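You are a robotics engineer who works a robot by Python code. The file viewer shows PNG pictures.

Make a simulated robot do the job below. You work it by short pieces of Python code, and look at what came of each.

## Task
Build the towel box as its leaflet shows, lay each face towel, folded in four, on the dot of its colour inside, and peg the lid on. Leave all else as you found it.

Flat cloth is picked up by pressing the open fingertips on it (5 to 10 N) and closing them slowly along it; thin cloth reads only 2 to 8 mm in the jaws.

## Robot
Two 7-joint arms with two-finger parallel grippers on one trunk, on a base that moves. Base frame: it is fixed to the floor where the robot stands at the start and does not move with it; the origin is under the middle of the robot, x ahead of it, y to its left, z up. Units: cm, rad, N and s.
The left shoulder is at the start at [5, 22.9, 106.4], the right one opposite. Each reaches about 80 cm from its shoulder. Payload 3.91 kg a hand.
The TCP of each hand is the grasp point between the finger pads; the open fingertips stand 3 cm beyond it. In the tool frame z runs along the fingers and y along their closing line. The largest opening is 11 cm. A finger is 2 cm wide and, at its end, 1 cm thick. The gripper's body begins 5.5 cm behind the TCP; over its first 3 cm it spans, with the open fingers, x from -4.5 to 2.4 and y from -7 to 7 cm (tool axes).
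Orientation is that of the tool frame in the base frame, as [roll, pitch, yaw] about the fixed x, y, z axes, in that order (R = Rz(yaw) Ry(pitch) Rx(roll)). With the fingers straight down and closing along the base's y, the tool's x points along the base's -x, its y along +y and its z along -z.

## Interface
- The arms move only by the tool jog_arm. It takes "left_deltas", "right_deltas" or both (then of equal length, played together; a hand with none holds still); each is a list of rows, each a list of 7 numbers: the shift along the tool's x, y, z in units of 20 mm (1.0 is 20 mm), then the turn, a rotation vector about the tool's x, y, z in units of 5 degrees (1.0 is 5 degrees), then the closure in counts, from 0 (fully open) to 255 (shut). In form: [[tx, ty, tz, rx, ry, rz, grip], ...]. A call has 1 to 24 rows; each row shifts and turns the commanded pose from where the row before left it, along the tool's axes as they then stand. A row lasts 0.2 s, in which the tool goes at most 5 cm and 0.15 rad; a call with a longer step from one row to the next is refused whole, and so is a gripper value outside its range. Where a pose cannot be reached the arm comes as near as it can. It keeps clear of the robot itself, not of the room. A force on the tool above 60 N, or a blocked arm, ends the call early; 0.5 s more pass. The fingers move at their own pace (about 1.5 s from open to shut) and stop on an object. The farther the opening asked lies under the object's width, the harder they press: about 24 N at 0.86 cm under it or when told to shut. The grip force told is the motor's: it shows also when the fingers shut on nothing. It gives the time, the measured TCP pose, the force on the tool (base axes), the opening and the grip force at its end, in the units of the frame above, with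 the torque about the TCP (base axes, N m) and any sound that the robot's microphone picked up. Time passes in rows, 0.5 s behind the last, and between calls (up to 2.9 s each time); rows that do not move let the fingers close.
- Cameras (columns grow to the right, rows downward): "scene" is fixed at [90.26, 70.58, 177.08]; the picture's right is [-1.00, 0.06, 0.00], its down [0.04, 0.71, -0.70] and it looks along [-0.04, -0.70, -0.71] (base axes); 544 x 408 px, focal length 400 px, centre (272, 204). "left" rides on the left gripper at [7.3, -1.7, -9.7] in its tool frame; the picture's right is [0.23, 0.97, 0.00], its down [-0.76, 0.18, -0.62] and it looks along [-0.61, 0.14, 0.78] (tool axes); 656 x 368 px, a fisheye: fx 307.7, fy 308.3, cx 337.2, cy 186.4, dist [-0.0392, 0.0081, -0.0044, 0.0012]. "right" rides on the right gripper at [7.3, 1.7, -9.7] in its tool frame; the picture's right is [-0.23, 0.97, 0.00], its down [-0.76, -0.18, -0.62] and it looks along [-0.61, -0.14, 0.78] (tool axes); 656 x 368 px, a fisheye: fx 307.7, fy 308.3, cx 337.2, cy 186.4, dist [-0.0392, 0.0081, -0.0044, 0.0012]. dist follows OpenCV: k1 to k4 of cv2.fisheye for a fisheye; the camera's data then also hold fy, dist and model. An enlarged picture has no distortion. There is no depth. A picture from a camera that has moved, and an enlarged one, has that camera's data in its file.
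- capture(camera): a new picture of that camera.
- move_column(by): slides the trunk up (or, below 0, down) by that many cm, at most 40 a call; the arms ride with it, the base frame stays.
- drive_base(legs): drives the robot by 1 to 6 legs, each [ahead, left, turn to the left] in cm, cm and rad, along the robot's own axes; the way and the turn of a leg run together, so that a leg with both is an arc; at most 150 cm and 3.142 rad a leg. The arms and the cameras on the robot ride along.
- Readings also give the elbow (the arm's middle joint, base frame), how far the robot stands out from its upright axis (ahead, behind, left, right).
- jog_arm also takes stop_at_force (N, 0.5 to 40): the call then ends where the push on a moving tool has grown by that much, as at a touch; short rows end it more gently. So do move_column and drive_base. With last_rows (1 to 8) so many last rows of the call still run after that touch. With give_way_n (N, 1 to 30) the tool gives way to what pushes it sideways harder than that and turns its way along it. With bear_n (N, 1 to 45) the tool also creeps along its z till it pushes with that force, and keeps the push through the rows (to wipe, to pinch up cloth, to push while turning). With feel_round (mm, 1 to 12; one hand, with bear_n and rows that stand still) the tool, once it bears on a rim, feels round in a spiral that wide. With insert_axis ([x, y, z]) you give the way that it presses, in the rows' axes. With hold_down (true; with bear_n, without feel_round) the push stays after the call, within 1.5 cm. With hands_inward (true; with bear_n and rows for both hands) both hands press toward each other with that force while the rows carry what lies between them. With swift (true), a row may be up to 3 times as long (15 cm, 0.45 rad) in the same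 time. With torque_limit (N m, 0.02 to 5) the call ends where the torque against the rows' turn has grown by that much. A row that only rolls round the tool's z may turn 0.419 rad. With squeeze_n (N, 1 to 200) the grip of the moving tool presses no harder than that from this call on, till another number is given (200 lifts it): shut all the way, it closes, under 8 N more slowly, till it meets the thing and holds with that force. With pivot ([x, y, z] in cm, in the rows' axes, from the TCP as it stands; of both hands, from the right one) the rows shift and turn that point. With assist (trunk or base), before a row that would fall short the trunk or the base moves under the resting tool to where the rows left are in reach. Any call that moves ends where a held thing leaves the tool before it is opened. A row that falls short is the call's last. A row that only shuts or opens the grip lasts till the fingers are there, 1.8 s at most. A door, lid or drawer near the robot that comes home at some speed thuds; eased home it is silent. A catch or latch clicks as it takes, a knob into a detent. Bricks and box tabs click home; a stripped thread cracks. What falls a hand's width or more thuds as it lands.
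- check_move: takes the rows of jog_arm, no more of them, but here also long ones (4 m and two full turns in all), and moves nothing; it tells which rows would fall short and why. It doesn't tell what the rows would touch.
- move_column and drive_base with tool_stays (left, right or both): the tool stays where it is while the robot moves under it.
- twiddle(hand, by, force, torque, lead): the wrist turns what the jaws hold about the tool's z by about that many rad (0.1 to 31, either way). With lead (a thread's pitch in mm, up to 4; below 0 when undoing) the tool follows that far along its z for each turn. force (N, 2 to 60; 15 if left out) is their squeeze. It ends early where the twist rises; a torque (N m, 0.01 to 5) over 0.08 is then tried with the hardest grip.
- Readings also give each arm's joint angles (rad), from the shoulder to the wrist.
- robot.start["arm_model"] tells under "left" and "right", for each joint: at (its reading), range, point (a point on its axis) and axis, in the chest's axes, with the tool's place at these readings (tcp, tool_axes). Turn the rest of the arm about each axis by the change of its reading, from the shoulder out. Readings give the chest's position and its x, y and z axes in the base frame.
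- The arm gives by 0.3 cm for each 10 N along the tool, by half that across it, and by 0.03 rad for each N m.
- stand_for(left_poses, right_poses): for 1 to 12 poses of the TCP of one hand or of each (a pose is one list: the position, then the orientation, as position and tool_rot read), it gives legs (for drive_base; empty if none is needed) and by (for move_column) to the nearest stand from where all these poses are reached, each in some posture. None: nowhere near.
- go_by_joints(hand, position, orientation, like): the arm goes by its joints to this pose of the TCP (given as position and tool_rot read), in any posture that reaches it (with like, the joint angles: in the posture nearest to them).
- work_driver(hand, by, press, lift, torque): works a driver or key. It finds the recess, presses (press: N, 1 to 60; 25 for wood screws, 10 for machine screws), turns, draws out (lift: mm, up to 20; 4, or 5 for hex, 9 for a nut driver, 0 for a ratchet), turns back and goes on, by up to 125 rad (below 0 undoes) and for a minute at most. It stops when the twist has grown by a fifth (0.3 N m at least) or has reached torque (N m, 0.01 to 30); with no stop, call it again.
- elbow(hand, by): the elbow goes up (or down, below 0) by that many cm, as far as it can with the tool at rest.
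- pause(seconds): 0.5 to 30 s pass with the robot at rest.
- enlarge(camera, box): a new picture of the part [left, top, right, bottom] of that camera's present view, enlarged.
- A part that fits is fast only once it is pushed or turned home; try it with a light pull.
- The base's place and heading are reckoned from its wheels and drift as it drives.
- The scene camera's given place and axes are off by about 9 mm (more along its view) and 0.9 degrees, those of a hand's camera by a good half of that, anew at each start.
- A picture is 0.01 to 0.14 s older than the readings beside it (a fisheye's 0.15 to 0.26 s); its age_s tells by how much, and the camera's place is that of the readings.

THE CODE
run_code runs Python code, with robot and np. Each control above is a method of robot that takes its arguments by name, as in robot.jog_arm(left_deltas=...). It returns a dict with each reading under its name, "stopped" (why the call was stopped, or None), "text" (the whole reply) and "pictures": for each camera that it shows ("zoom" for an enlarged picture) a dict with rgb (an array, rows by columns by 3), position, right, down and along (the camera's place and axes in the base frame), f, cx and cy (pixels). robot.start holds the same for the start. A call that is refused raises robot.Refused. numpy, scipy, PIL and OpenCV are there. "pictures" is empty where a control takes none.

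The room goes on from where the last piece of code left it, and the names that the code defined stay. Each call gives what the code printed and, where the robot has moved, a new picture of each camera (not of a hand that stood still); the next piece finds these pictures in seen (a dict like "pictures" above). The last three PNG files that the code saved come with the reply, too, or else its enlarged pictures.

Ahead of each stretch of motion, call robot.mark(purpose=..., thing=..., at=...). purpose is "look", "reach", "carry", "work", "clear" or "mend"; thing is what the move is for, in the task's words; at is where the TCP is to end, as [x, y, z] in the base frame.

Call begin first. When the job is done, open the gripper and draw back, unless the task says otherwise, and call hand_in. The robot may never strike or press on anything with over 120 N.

Request:
begin()

```text
The code runs in /workdir/runs/start0.
clock: 0.0
left_position: [47.85, 2.6, 105.1]
left_tool_rot: [3.14, -0.007, 3.14]
left_force: [0.0, 0.0, 0.0]
left_moment: [0.0, 0.0, 0.0]
left_opening: 10.99
left_grip_force: 0.1
left_joint angles: [2.019, 0.232, -1.658, 1.316, -1.147, 1.702, -2.051]
left_elbow: [32.71, 28.1, 119.5]
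right_position: [33.96, -23.98, 97.23]
right_tool_rot: [3.142, 0.005, -3.135]
right_force: [0.0, 0.0, 0.0]
right_moment: [0.0, 0.0, 0.0]
right_opening: 10.99
right_grip_force: 0.1
right_joint angles: [1.916, 1.119, -1.588, 2.227, -1.276, 1.707, -2.021]
right_elbow: [19.42, -49.9, 111.5]
trunk travel left (down, up): [-28.4, 21.9]
robot x, y, heading: [0.34, -0.32, -0.002]
stands out: [53.0, 30.0, 35.0, 56.0]
chest position: [-0.01, 0.01, 106.39]
chest axes: [[1.0, 0.0, 0.0], [0.0, 1.0, 0.0], [0.0, 0.0, 1.0]]
at 0 s; pictures: scene, right, left
```

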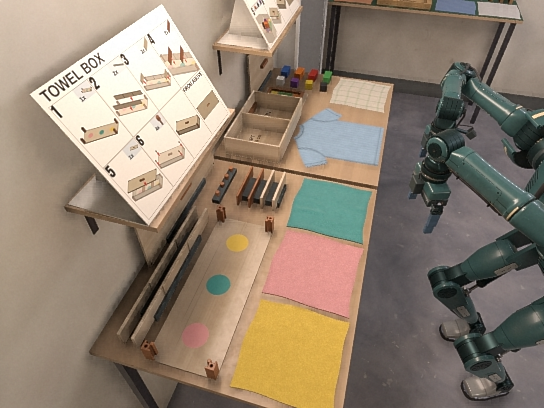

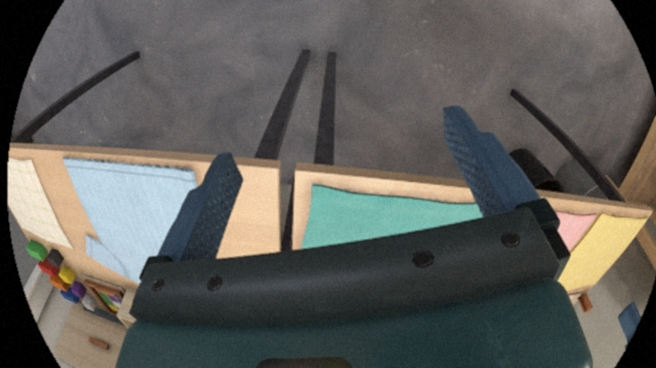

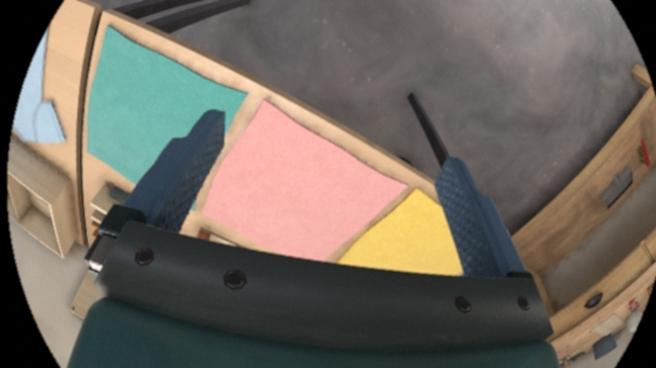

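```python
from PIL import Image
print(robot.start.keys())
print(robot.start['arm_model'])
for k,v in robot.start['pictures'].items():
    print(k,{a:b for a,b in v.items() if a!='rgb'})
r=robot.enlarge(camera='scene',box=[20,0,240,230])
print(r['text']); z=r['pictures']['zoom']; print(z['rgb'].shape,{a:b for a,b in z.items() if a!='rgb'})
Image.fromarray(z['rgb']).save('a.png')
r=robot.enlarge(camera='scene',box=[90,150,310,400])
Image.fromarray(r['pictures']['zoom']['rgb']).save('b.png')
```

```text
dict_keys(['stopped', 'text', 'clock', 'left_position', 'left_tool_rot', 'left_force', 'left_moment', 'left_opening', 'left_grip_force', 'left_joint angles', 'left_elbow', 'right_position', 'right_tool_rot', 'right_force', 'right_moment', 'right_opening', 'right_grip_force', 'right_joint angles', 'right_elbow', 'trunk travel left (down, up)', 'robot x, y, heading', 'stands out', 'chest position', 'chest axes', 'pictures', 'arm_model'])
{'left': {'at': [2.01882, 0.23143, -1.65824, 1.31528, -1.14755, 1.70135, -2.05094], 'range': [[-1.15192, 2.96706], [-0.40143, 2.56563], [-2.56563, 2.56563], [0.03491, 2.51327], [-2.86234, 2.86234], [-2.00713, 2.00713], [-3.00197, 3.00197]], 'point': [[5.0, 16.46, 0.0], [5.0, 22.9, 0.0], [13.16, 25.03, 3.92], [32.68, 28.07, 13.11], [38.65, 20.56, 15.13], [47.98, 2.6, 17.71], [47.95, 2.61, 12.21]], 'axis': [[0.0, -1.0, 0.0], [-0.4332, 0.0, 0.9013], [-0.8773, -0.2294, -0.4217], [0.4135, 0.0849, -0.9065], [-0.4576, 0.8801, -0.1263], [0.8875, 0.4607, -0.0051], [0.0063, -0.0011, 1.0]], 'slides': [False, False, False, False, False, False, False], 'tcp': [47.86, 2.62, -1.29], 'tool_axes': [[-1.0, 0.0014, 0.0063], [0.0014, 1.0, 0.0011], [-0.0063, 0.0011, -1.0]]}, 'right': {'at': [1.91567, 1.11963, -1.58825, 2.22774, -1.27601, 1.70693, -2.02074], 'range':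 [[-1.15192, 2.96706], [-0.40143, 2.56563], [-2.56563, 2.56563], [0.03491, 2.51327], [-2.86234, 2.86234], [-2.00713, 2.00713], [-3.00197, 3.00197]], 'point': [[5.0, -16.46, 0.0], [5.0, -22.9, 0.0], [8.82, -31.27, 1.37], [19.43, -49.92, 5.15], [25.19, -42.23, 7.05], [33.85, -23.97, 9.87], [33.88, -23.97, 4.37]], 'axis': [[0.0, -1.0, 0.0], [0.3381, 0.0, -0.9411], [0.4104, -0.8999, 0.1475], [-0.3232, 0.0076, 0.9463], [0.4245, 0.8949, 0.1378], [-0.9032, 0.4292, -0.0049], [0.0053, -0.0002, -1.0]], 'slides': [False, False, False, False, False, False, False], 'tcp': [33.96, -23.98, -9.13], 'tool_axes': [[-1.0, -0.0063, -0.0053], [-0.0063, 1.0, -0.0003], [0.0053, -0.0002, -1.0]]}}
scene {'position': array([ 90.26,  70.58, 177.08]), 'right': array([-0.9983,  0.0575,  0.    ]), 'down': array([ 0.041 ,  0.7123, -0.7007]), 'along': array([-0.0403, -0.6995, -0.7135]), 'f': 399.7, 'cx': 272.0, 'cy': 204.0, 'age_s': 0.021}
right {'position': array([ 26.61, -22.25, 107.01]), 'right': array([0.2206, 0.9754, 0.0017]), 'down': array([ 0.7591, -0.1728,  0.6276]), 'along': array([ 0.6124, -0.1371, -0.7786]), 'f': 307.7, 'cx': 337.2, 'cy': 186.4, 'fy': 308.3, 'dist': array([-0.0392,  0.0081, -0.0044,  0.0012]), 'model': 'fisheye', 'age_s': 0.204}
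left {'position': array([ 40.68,   0.87, 114.91]), 'right': array([-0.2263,  0.9741,  0.003 ]), 'down': array([0.7653, 0.1759, 0.6192]), 'along': array([ 0.6026,  0.1424, -0.7852]), 'f': 307.7, 'cx': 337.2, 'cy': 186.4, 'fy': 308.3, 'dist': array([-0.0392,  0.0081, -0.0044,  0.0012]), 'model': 'fisheye', 'age_s': 0.194}
1.77 times; it has an f, cx and cy of its own
(408, 544, 3) {'position': array([ 90.26,  70.58, 177.08]), 'right': array([-0.9983,  0.0575,  0.    ]), 'down': array([ 0.041 ,  0.7123, -0.7007]), 'along': array([-0.0403, -0.6995, -0.7135]), 'f': 709.1, 'cx': 482.5, 'cy': 361.9, 'age_s': 0.021}
at 0 s; pictures: a.png, b.png
```

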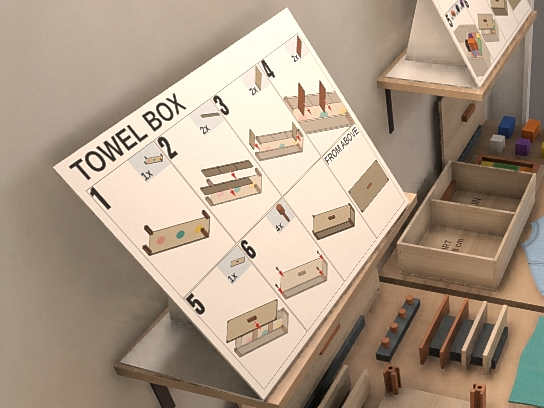

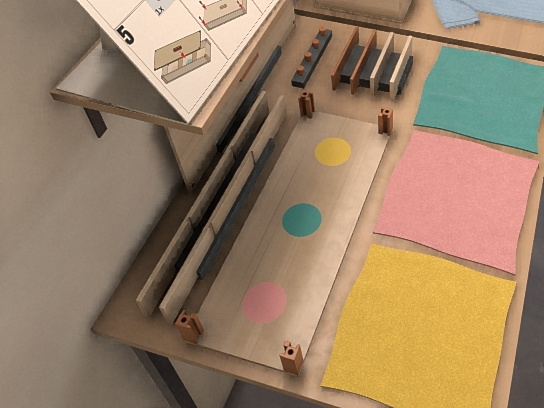

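```python
def zoom(cam,box,name=None,scale=2):
    r=robot.enlarge(camera=cam,box=box); z=r['pictures']['zoom']
    if name:
        im=Image.fromarray(z['rgb']); im=im.resize((im.width*scale,im.height*scale),Image.LANCZOS); im.save(name)
    return z
zoom('scene',[70,60,170,150],'a.png')
zoom('scene',[125,15,225,105],'b.png')
zoom('scene',[110,110,210,210],'c.png')
```

```text
at 0 s; pictures: a.png, b.png, c.png
```

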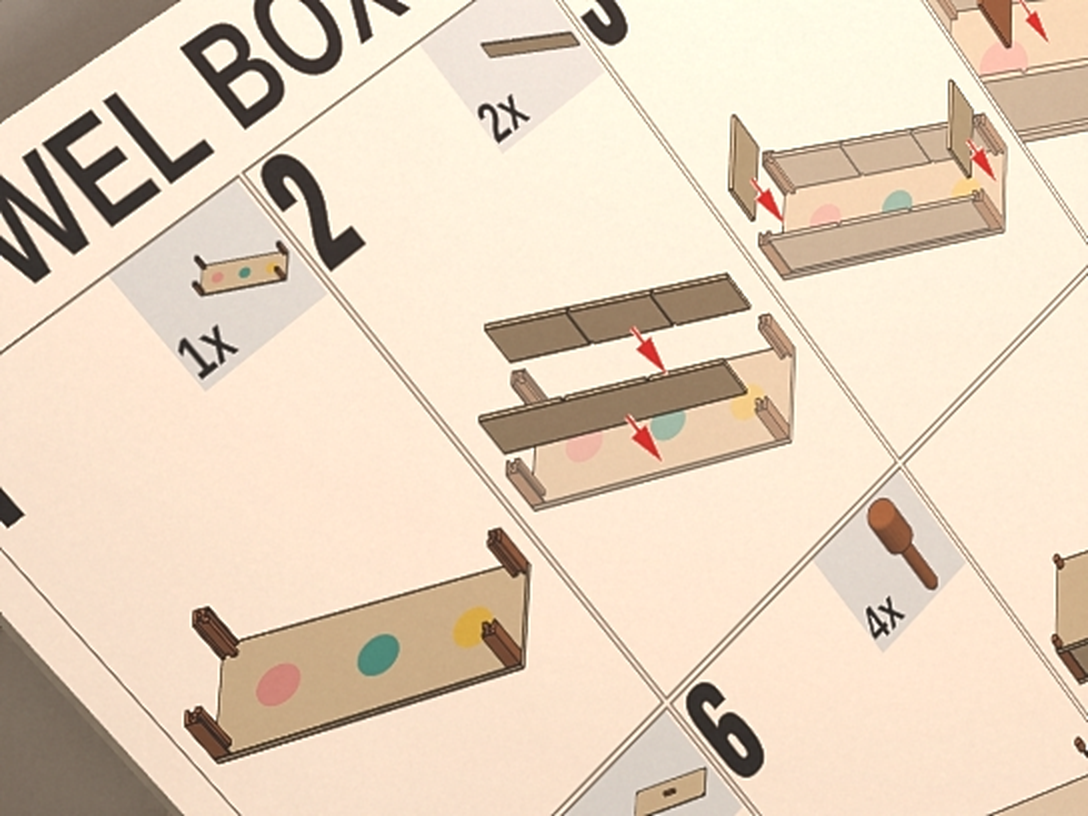

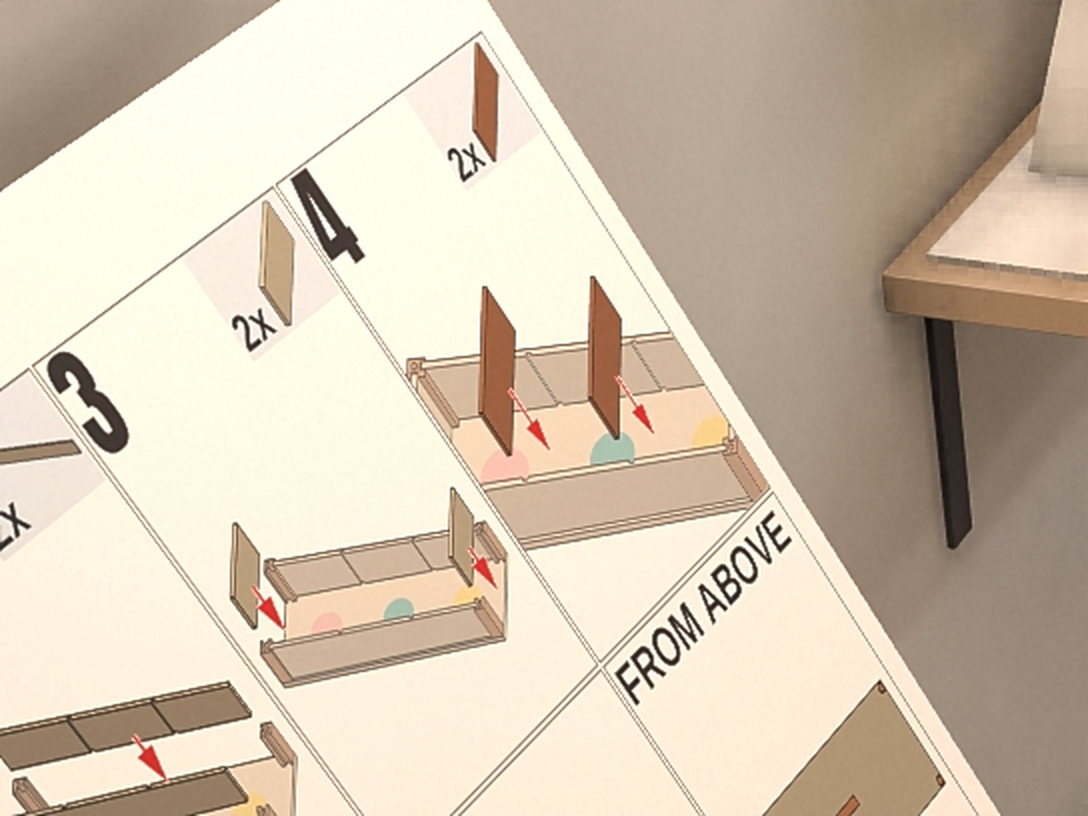

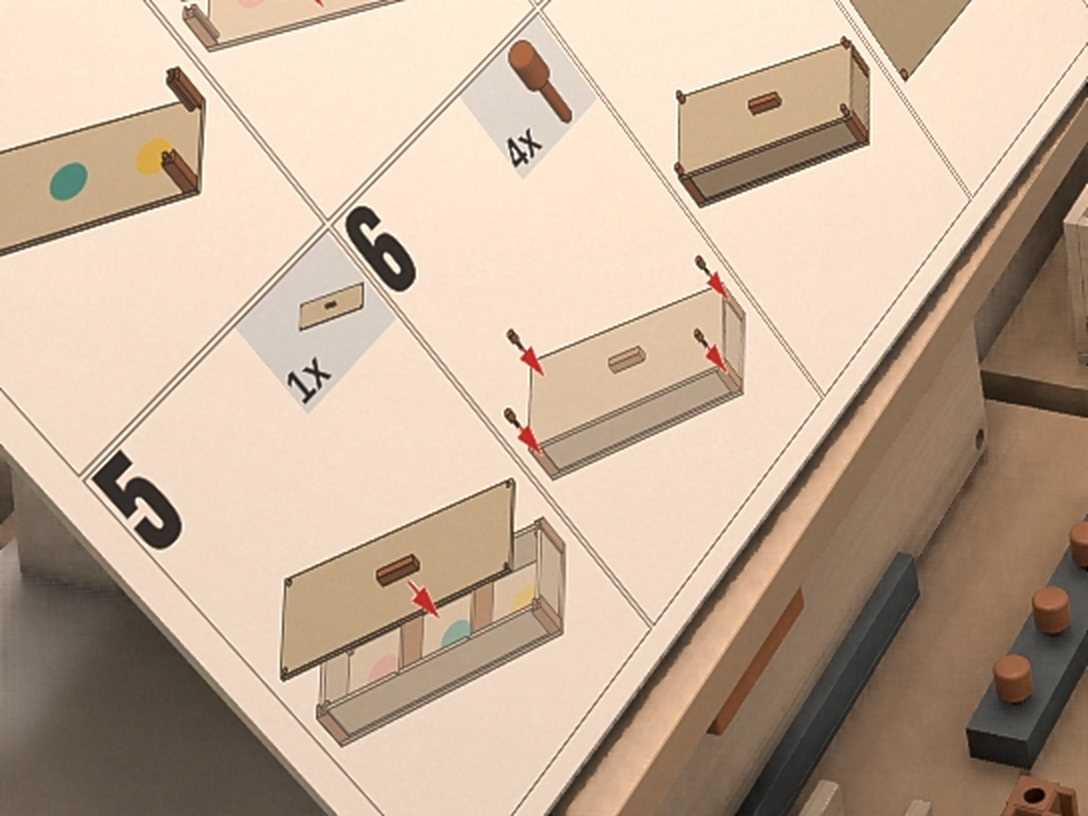

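```python
zoom('scene',[205,155,295,235],'a.png')
zoom('scene',[105,290,235,390],'b.png')
zoom('scene',[130,170,250,300],'c.png')
```

```text
at 0 s; pictures: a.png, b.png, c.png
```

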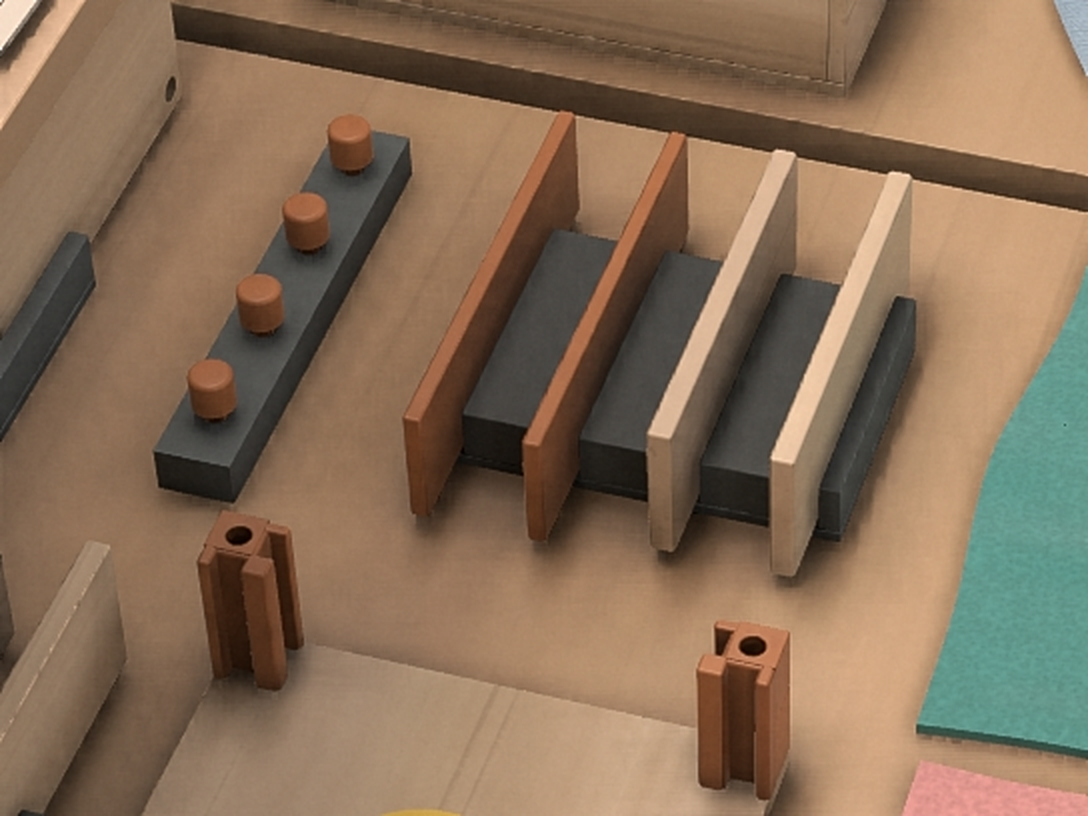

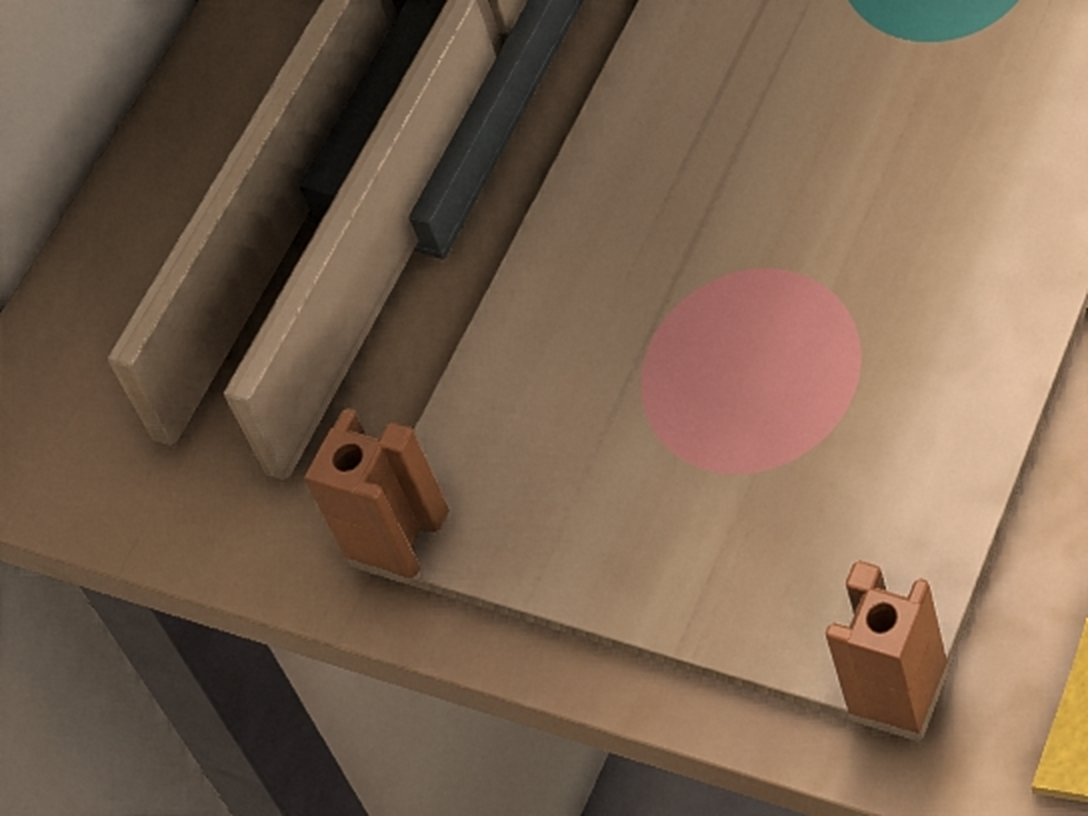

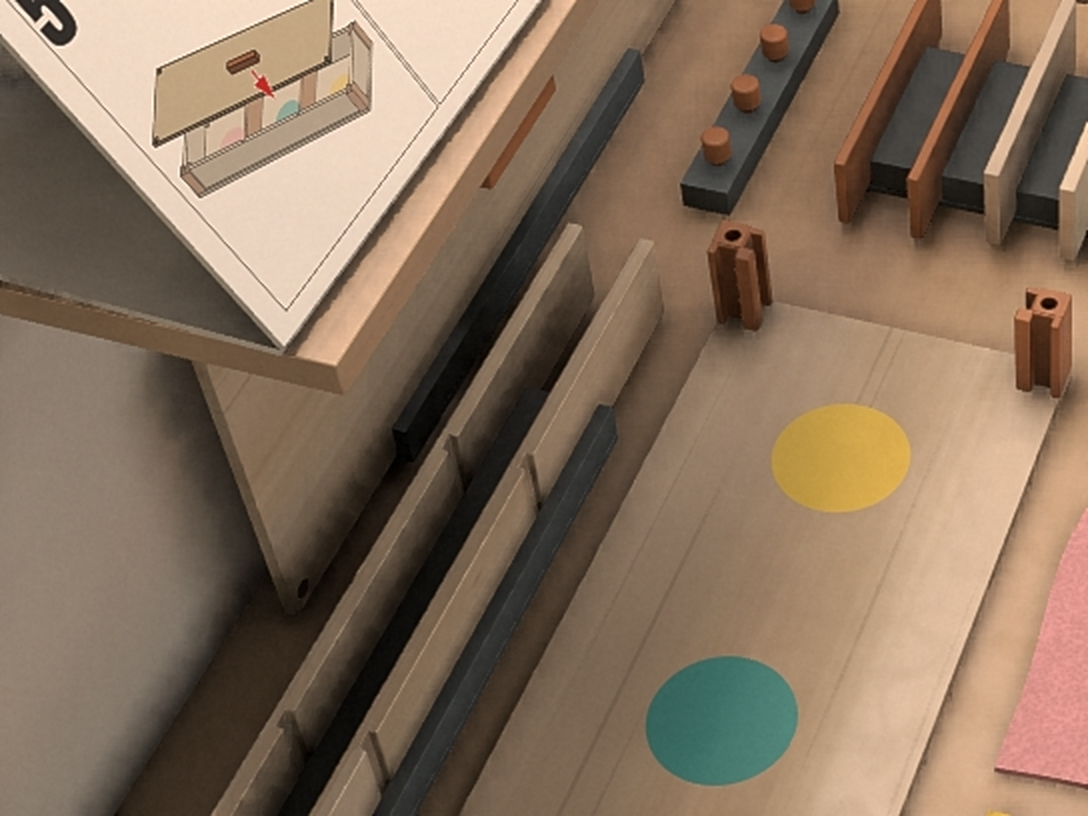

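```python
import cv2
from scipy.spatial.transform import Rotation as Rot
from scipy.optimize import least_squares
np.set_printoptions(precision=2,suppress=True,linewidth=150)
def ray(c,u,v):
    if c.get('model')=='fisheye':
        K=np.array([[c['f'],0,c['cx']],[0,c['fy'],c['cy']],[0,0,1.]])
        p=cv2.fisheye.undistortPoints(np.array([[[u,v]]],float),K,np.array(c['dist'],float))[0,0]
        x,y=p
    else:
        x=(u-c['cx'])/c['f']; y=(v-c['cy'])/c.get('fy',c['f'])
    d=np.array(c['along'])+x*np.array(c['right'])+y*np.array(c['down'])
    return np.array(c['position'],float),d/np.linalg.norm(d)
def onz(c,u,v,z):
    o,d=ray(c,u,v); return o+d*(z-o[2])/d[2]
def proj(c,P):
    q=np.array(P,float)-c['position']; x,y,z=q@c['right'],q@c['down'],q@c['along']
    if c.get('model')=='fisheye':
        r=np.hypot(x,y); th=np.arctan2(r,z); k=c['dist']
        td=th*(1+k[0]*th**2+k[1]*th**4+k[2]*th**6+k[3]*th**8)
        return np.array([c['cx']+c['f']*td*x/r,c['cy']+c['fy']*td*y/r])
    return np.array([c['cx']+c['f']*x/z,c['cy']+c.get('fy',c['f'])*y/z])
def tri(*rays):
    A=np.zeros((3,3));b=np.zeros(3)
    for o,d in rays:
        M=np.eye(3)-np.outer(d,d);A+=M;b+=M@o
    P=np.linalg.solve(A,b)
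    return P,[float(np.linalg.norm(np.cross(P-o,d))) for o,d in rays]
def big(c,name,s=2):
    im=Image.fromarray(c['rgb']); im.resize((im.width*s,im.height*s),Image.LANCZOS).save(name)
S0=robot.start['pictures']
big(S0['scene'],'a.png');big(S0['left'],'b.png');big(S0['right'],'c.png')
```

```text
at 0 s; pictures: a.png, b.png, c.png
```

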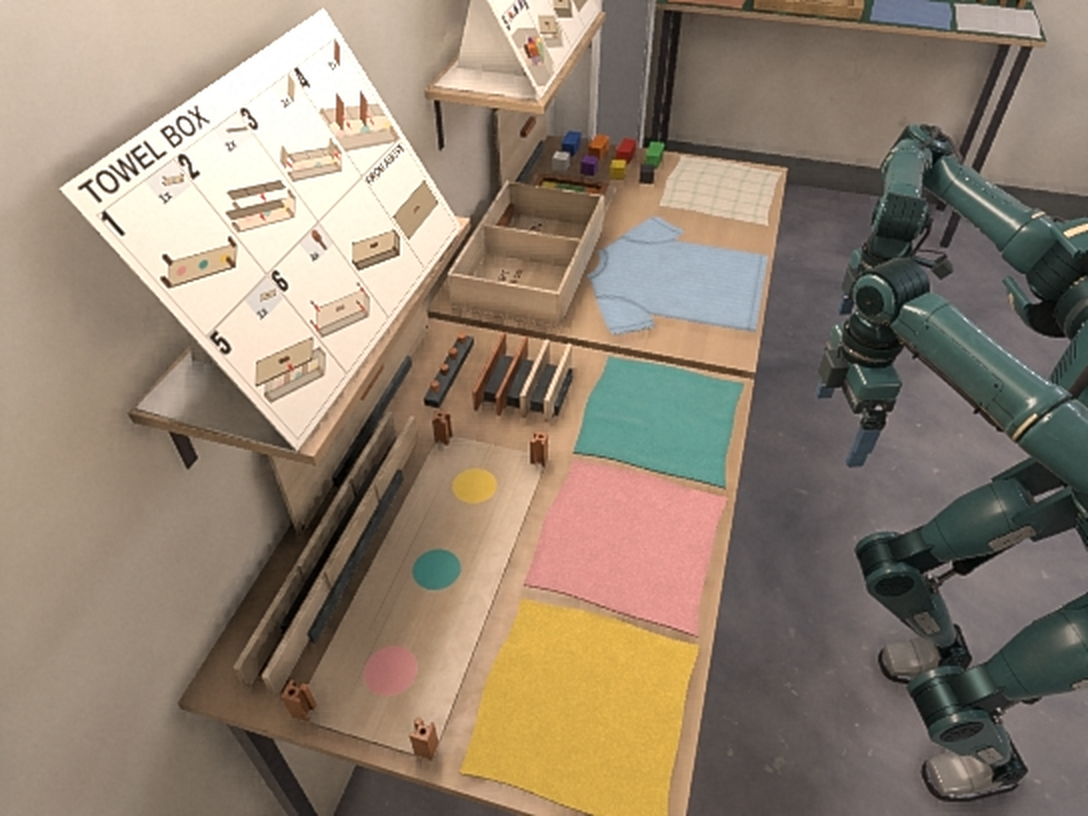

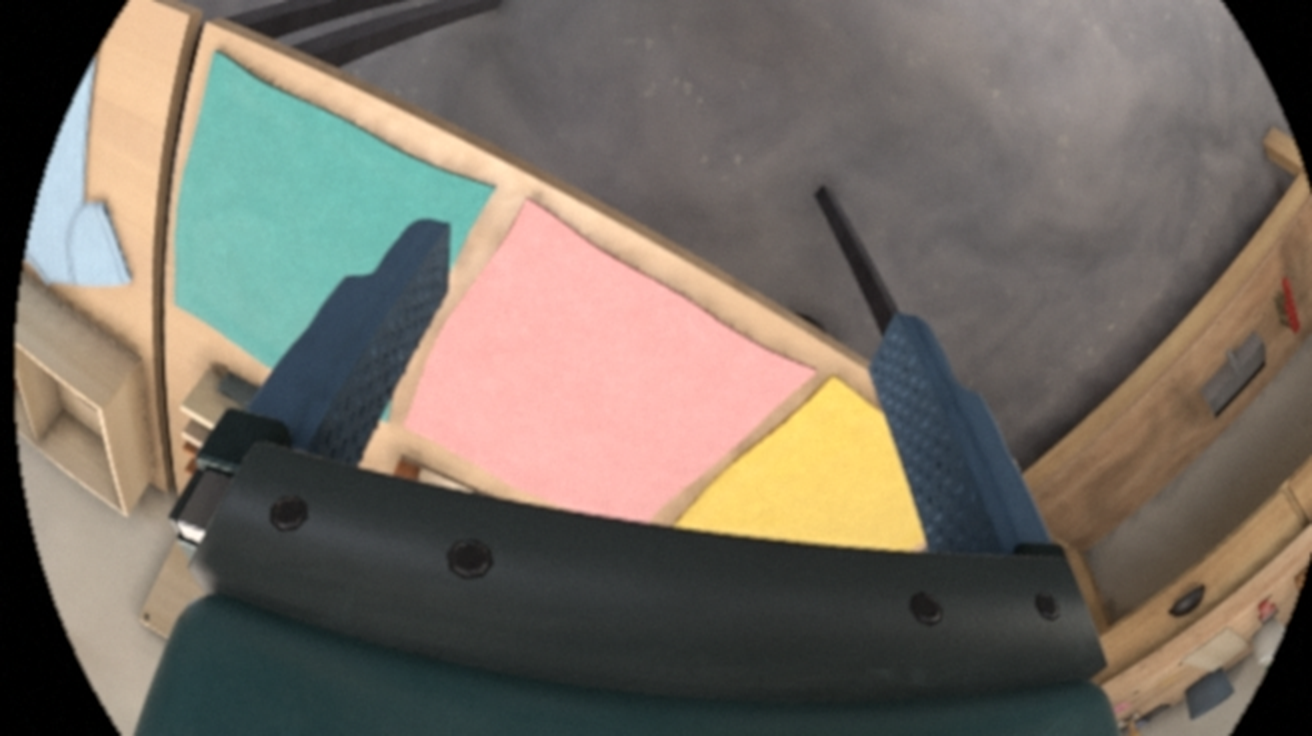

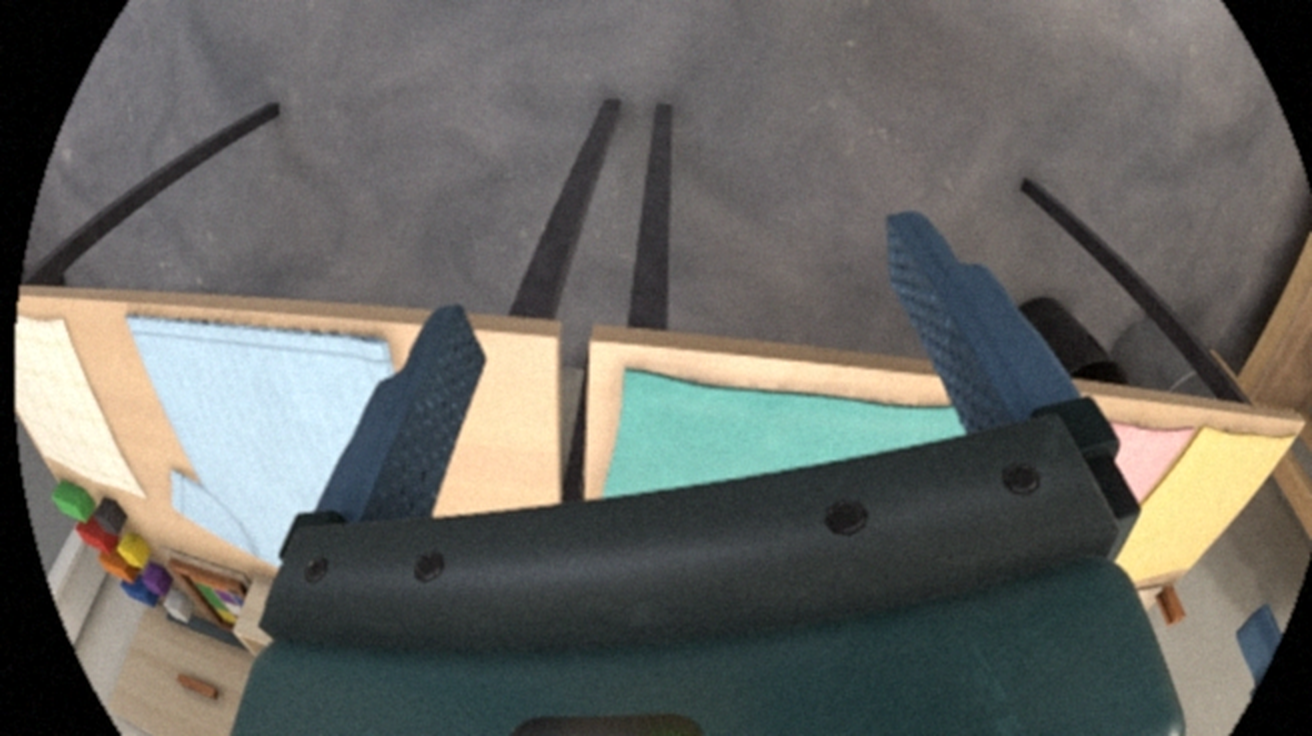

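```python
sc,L,R=S0['scene'],S0['left'],S0['right']
def r2(c,u,v): return ray(c,u/2-0.25,v/2-0.25)
print('teal near right',tri(r2(sc,744,381),r2(L,217,49),r2(R,624,368)))
print('teal near right LR',tri(r2(L,217,49),r2(R,624,368)))
print('teal near left',tri(r2(sc,726,487),r2(L,496,186)))
print('pink near right',tri(r2(sc,725,494),r2(L,528,198)))
print('pink near left',tri(r2(sc,698,635),r2(L,817,371),r2(R,1195,429)))
print('yel near right',tri(r2(sc,697,645),r2(L,832,376),r2(R,1205,428)))
print('pink far right',tri(r2(sc,573,460),r2(L,406,424)))
print('teal far right',tri(r2(sc,608,356),r2(L,176,303)))
```

```text
teal near right (array([ 48.28, -30.53,  78.22]), [0.6069357067622881, 0.40617352983026594, 0.31923222350261704])
teal near right LR (array([ 47.85, -30.06,  78.58]), [0.05885271789232686, 0.05885271789233616])
teal near left (array([56.78, -7.51, 77.72]), [0.19687938479654854, 0.19687938479654818])
pink near right (array([57.28, -5.4 , 78.26]), [0.5076052358836052, 0.5076052358836084])
pink near left (array([66.18, 18.15, 78.54]), [0.3038067397191406, 0.214649075537531, 0.25929865327922375])
yel near right (array([66.49, 19.62, 78.54]), [0.41726309366580605, 0.32835794038997823, 0.40145603647551054])
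pink far right (array([ 80.61, -14.75,  77.49]), [0.1660715711239376, 0.16607157112394708])
teal far right (array([ 71.98, -40.17,  77.25]), [0.11836045621710534, 0.11836045621711597])
at 0 s; pictures: none, as the robot has not moved
```

```python
ZT=77.6
e=[onz(sc,u/2-.25,v/2-.25,ZT) for u,v in [(753,378),(690,800),(180,705),(430,322)]]
print(np.array(e))
d=e[1]-e[0]; TH=np.arctan2(d[1],d[0])-np.pi/2; print(np.degrees(TH))
d=e[2]-e[3]; print(np.degrees(np.arctan2(d[1],d[0])-np.pi/2))
def T(P):
    P=np.array(P,float); c,s=np.cos(TH),np.sin(TH)
    return np.array([c*P[0]+s*P[1],-s*P[0]+c*P[1],P[2]])
def B(P):
    P=np.array(P,float); c,s=np.cos(TH),np.sin(TH)
    return np.array([c*P[0]-s*P[1],s*P[0]+c*P[1],P[2]])
print([T(p) for p in e])
za=zoom('scene',[205,155,295,235]); zb=zoom('scene',[105,290,235,390]); zc=zoom('scene',[130,170,250,300])
def zp(c,u,v,z): return T(onz(c,u/2-.25,v/2-.25,z))
def vert(c,top,bot,zb_):
    P=onz(c,bot[0]/2-.25,bot[1]/2-.25,zb_); o,d=r2(c,*top)
    t=((P-o)[:2]@d[:2])/(d[:2]@d[:2]); Q=o+t*d
    return T(P),T(Q)
print('post NR',vert(za,(768,680),(765,797),ZT+0.6))
print('post NL',vert(zb,(903,655),(920,735),ZT+0.6))
print('end wall',vert(za,(790,462),(790,575),ZT+0.3))
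print('divider',vert(za,(418,420),(425,513),ZT+0.3))
print('long wall',vert(zb,(245,403),(287,478),ZT+0.3))
for n,(u,v) in dict(yel=(474,485),teal=(436,569),pink=(390,670)).items(): print(n,zp(sc,u,v,ZT+.6))
for n,pts in dict(teal=[(744,381),(726,487),(574,452),(608,356)],pink=[(725,494),(698,635),(524,584),(573,460)],yel=[(697,645),(668,815),(461,772),(523,600)]).items():
    print(n,[zp(sc,u,v,ZT+.3) for u,v in pts])
```

```text
[[ 46.48 -32.51  77.6 ]
 [ 71.25  38.55  77.6 ]
 [134.22  23.41  77.6 ]
 [105.59 -51.85  77.6 ]]
-19.217434200491514
-20.824915426463118
[array([ 54.59, -15.4 ,  77.6 ]), array([54.59, 59.86, 77.6 ]), array([119.03,  66.29,  77.6 ]), array([116.77, -14.21,  77.6 ])]
post NR (array([85.13, 15.7 , 78.2 ]), array([85.04, 15.67, 83.75]))
post NL (array([85.29, 64.12, 78.2 ]), array([85.21, 64.06, 83.99]))
end wall (array([87.07,  5.87, 77.9 ]), array([87.09,  5.88, 83.25]))
divider (array([99.79,  6.48, 77.9 ]), array([99.76,  6.47, 82.32]))
long wall (array([107.41,  62.09,  77.9 ]), array([107.44,  62.12,  83.09]))
yel [94.72 22.38 78.2 ]
teal [94.81 38.62 78.2 ]
pink [94.93 54.79 78.2 ]
teal [array([ 56.09, -13.82,  77.9 ]), array([56.25, 11.58, 77.9 ]), array([81.27, 11.04, 77.9 ]), array([ 81.12, -13.69,  77.9 ])]
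pink [array([56.23, 13.04, 77.9 ]), array([56.79, 38.5 , 77.9 ]), array([81.88, 37.34, 77.9 ]), array([80.99, 12.77, 77.9 ])]
yel [array([56.7 , 40.01, 77.9 ]), array([56.82, 62.31, 77.9 ]), array([81.57, 64.34, 77.9 ]), array([81.26, 39.86, 77.9 ])]
at 0 s; pictures: 010_zoom.png, 011_zoom.png, 012_zoom.png
```

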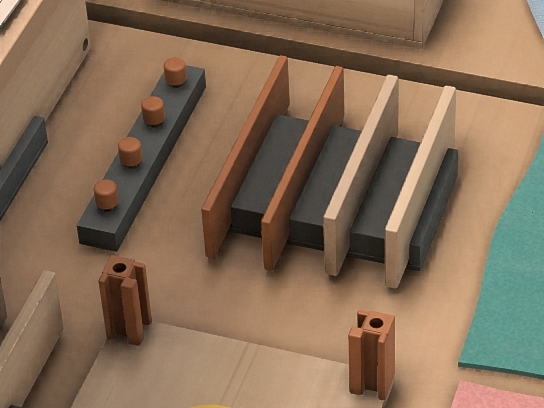

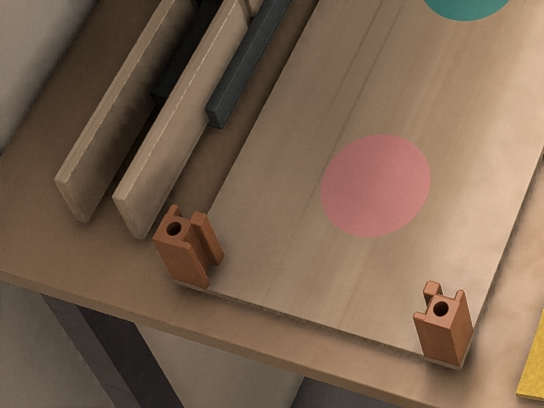

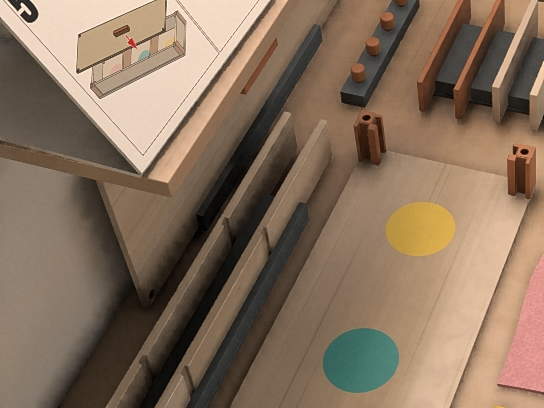

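```python
zd=zoom('scene',[50,150,230,285],'a.png')
ze=zoom('scene',[80,320,200,408],'b.png')
zf=zoom('scene',[200,0,330,130],'c.png')
```

```text
at 0 s; pictures: a.png, b.png, c.png
```

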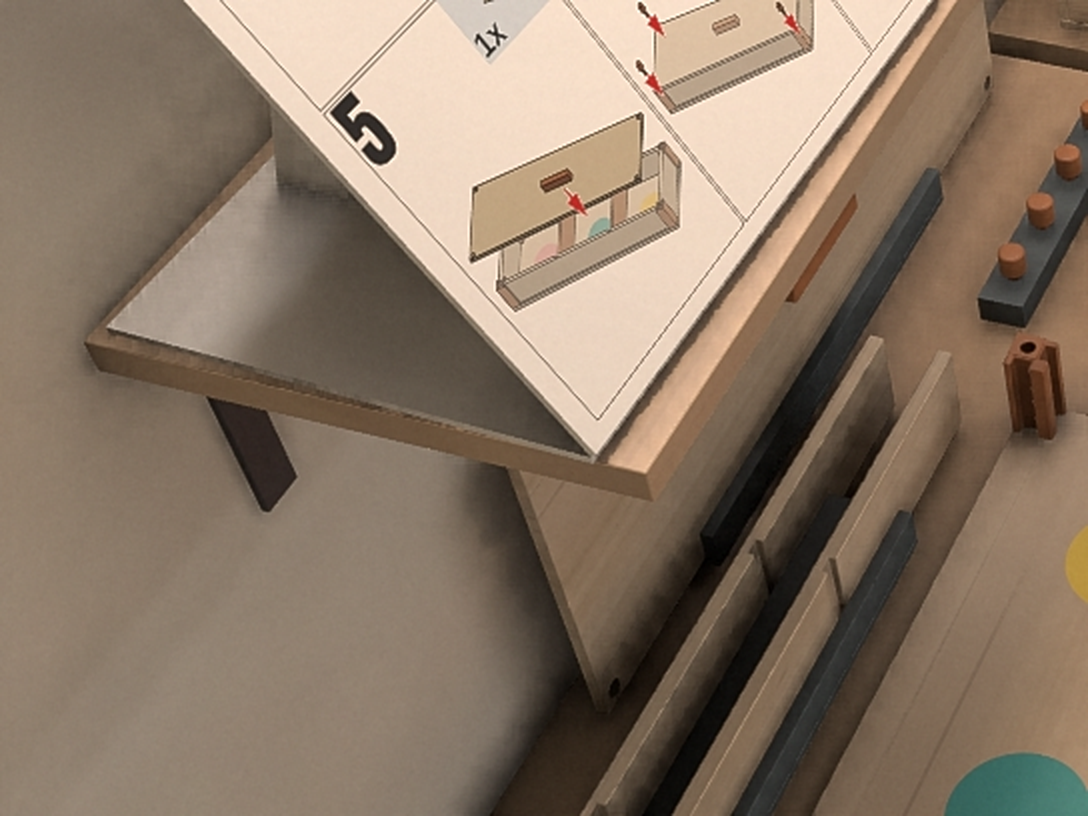

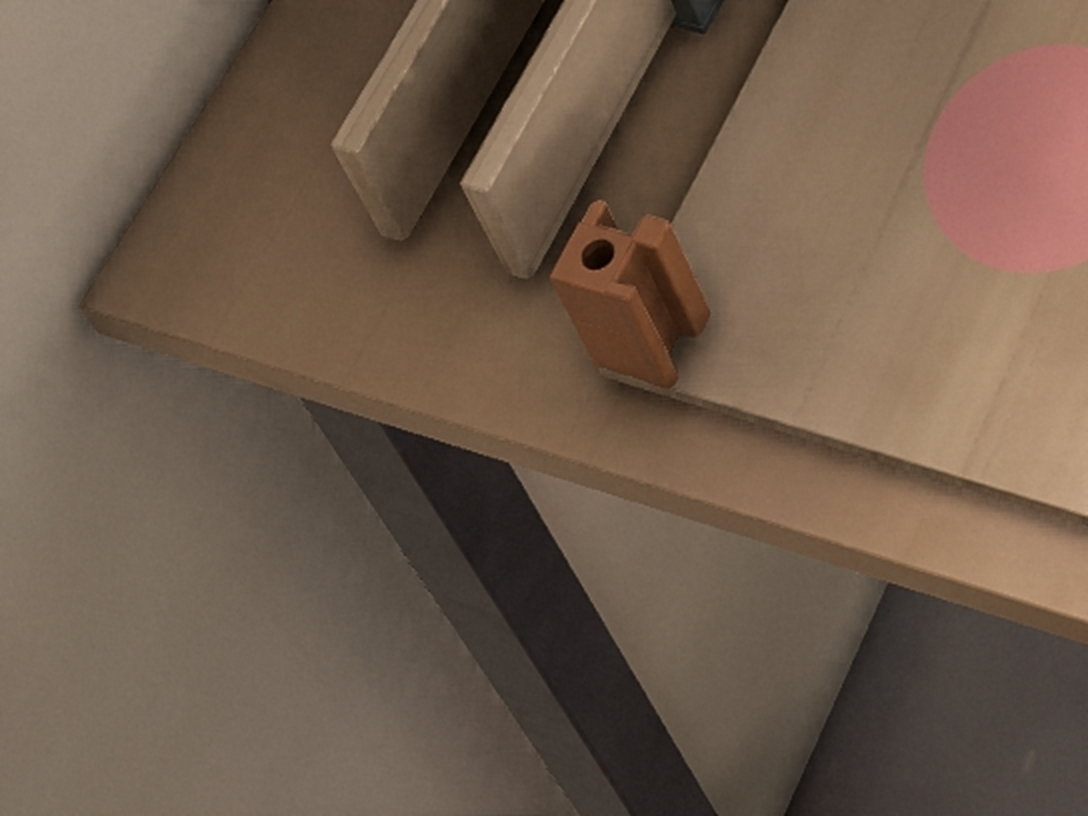

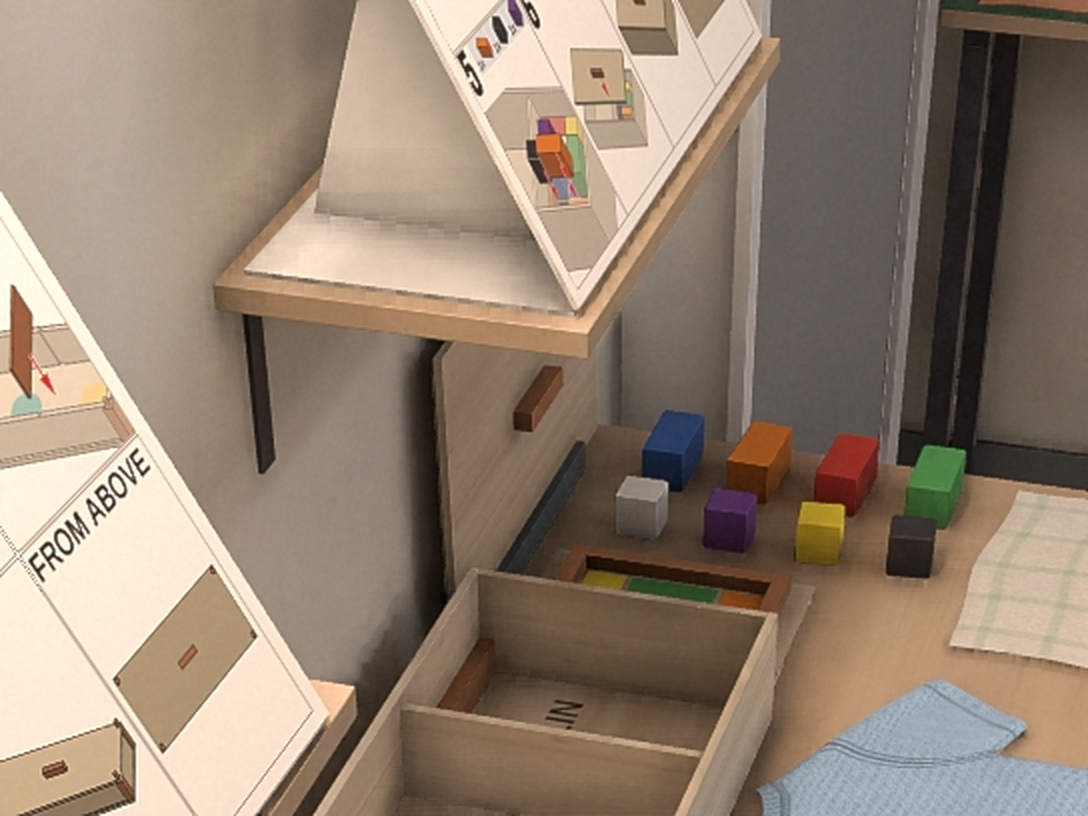

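```python
print('wall foot',zp(ze,886,585,0),zp(ze,785,815,0))
print('table corner',zp(ze,82,305,ZT),zp(ze,272,0,ZT),zp(ze,1087,620,ZT))
def onu(c,u,v,U):
    o,d=r2(c,u,v); o=T(o); d=T(d); return o+d*(U-o[0])/d[0]
for U in (119,121,123,125):
    p=onu(zd,86,342,U); print(U,p,zp(zd,648,476,p[2]),zp(sc,470,220,p[2]), onu(zd,100,370,U))
print('lid bottom',zp(zd,607,712,ZT+.3),zp(zd,990,97,ZT+.3))
for n,(u,v) in dict(h1=(238,535),h2=(752,645)).items(): print(n,zp(za,u,v,83.8))
for n,(u,v) in dict(h3=(347,457),h4=(881,617)).items(): print(n,zp(zb,u,v,83.8))
print('pegs',[zp(za,u,v,82) for u,v in [(350,128),(306,207),(260,289),(212,374)]])
print('panel tops',[zp(za,u,v,83.3) for u,v in [(782,461),(900,175),(660,436),(786,152)]])
print('div tops',[zp(za,u,v,82.4) for u,v in [(412,418),(567,114),(532,443),(679,134)]])
print('long tops',[zp(zb,u,v,83.3) for u,v in [(120,361),(237,399)]],[zp(zc,u,v,83.3) for u,v in [(574,227),(647,242)]])
```

```text
wall foot [119.23  44.12   0.  ] [119.23  54.75   0.  ]
table corner [119.32  66.18  77.6 ] [119.32  56.38  77.6 ] [88.62 66.38 77.6 ]
119 [119.    52.89 117.86] [ 97.72  53.11 117.86] [ 97.42   8.86 117.86] [119.    52.92 116.5 ]
121 [121.    51.37 115.78] [ 98.97  51.59 115.78] [ 98.67   5.79 115.78] [121.    51.4  114.37]
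123 [123.    49.84 113.7 ] [100.23  50.07 113.7 ] [ 99.91   2.72 113.7 ] [123.    49.87 112.25]
125 [125.    48.32 111.62] [101.48  48.55 111.62] [101.15  -0.35 111.62] [125.    48.35 110.12]
lid bottom [116.52  38.55  77.9 ] [115.82 -10.83  77.9 ]
h1 [102.93  14.39  83.8 ]
h2 [85.9  14.45 83.8 ]
h3 [103.32  63.06  83.8 ]
h4 [86.26 63.15 83.8 ]
pegs [array([107.21,  -7.32,  82.  ]), array([107.23,  -2.87,  82.  ]), array([107.26,   1.57,  82.  ]), array([107.3 ,   5.98,  82.  ])]
panel tops [array([87.34,  5.96, 83.3 ]), array([87.22, -8.8 , 83.3 ]), array([91.5 ,  5.94, 83.3 ]), array([91.39, -8.89, 83.3 ])]
div tops [array([99.95,  6.51, 82.4 ]), array([99.8 , -9.75, 82.4 ]), array([95.75,  6.54, 82.4 ]), array([95.61, -9.8 , 82.4 ])]
long tops [array([111.69,  62.04,  83.3 ]), array([107.63,  62.15,  83.3 ])] [array([111.32,  15.65,  83.3 ]), array([107.24,  15.62,  83.3 ])]
at 0 s; pictures: none, as the robot has not moved
```

```python
def ony(c,u,v,Y):
    o,d=r2(c,u,v); return o+d*(Y-o[1])/d[1]
print('feet',onz(sc,880/2,660/2,3),onz(sc,924/2,778/2,3))
for Y in (10,13,16):
    print('knees',ony(sc,857,555,-Y),ony(sc,910,690,Y))
zg=zoom('scene',[390,40,544,260],'a.png')
zh=zoom('scene',[400,220,544,408],'b.png')
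def tp(u,v,z,yaw): 
    return list(B([u,v,z]))+[np.pi,0,yaw+TH]
for p in [tp(111.5,44,83,np.pi/2),tp(107.3,0,82,np.pi),tp(103,63,86,np.pi)]:
    r=robot.stand_for(left_poses=[p]); print({k:v for k,v in r.items() if k in('legs','by','text')})
    r=robot.stand_for(right_poses=[p]); print({k:v for k,v in r.items() if k in('legs','by','text')})
```

```text
feet [  6.99 -13.4    3.  ] [ 7.08 13.13  3.  ]
knees [ 27.88 -10.    52.94] [21.09 10.   39.36]
knees [ 25.56 -13.    48.32] [24.51 13.   46.18]
knees [ 23.24 -16.    43.7 ] [27.94 16.   53.  ]
{'text': 'legs: [[45.0, 30.0, 0.0], [0.0, 0.0, -1.571]]\nby: 0.0', 'legs': [[45.0, 30.0, 0.0], [0.0, 0.0, -1.571]], 'by': 0.0}
{'text': 'legs: [[45.0, 30.0, 0.0], [0.0, 0.0, 1.047]]\nby: 0.0', 'legs': [[45.0, 30.0, 0.0], [0.0, 0.0, 1.047]], 'by': 0.0}
{'text': 'legs: [[37.5, 0.0, 0.0], [0.0, 0.0, -1.571]]\nby: -20.0', 'legs': [[37.5, 0.0, 0.0], [0.0, 0.0, -1.571]], 'by': -20.0}
{'text': 'legs: [[37.5, 7.5, 0.0], [0.0, 0.0, 0.524]]\nby: 0.0', 'legs': [[37.5, 7.5, 0.0], [0.0, 0.0, 0.524]], 'by': 0.0}
{'text': 'legs: [[45.0, 30.0, 0.0], [0.0, 0.0, -1.047]]\nby: 0.0', 'legs': [[45.0, 30.0, 0.0], [0.0, 0.0, -1.047]], 'by': 0.0}
{'text': 'legs: [[75.0, 75.0, 0.0]]\nby: 0.0', 'legs': [[75.0, 75.0, 0.0]], 'by': 0.0}
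at 0 s; pictures: scene, a.png, b.png
```

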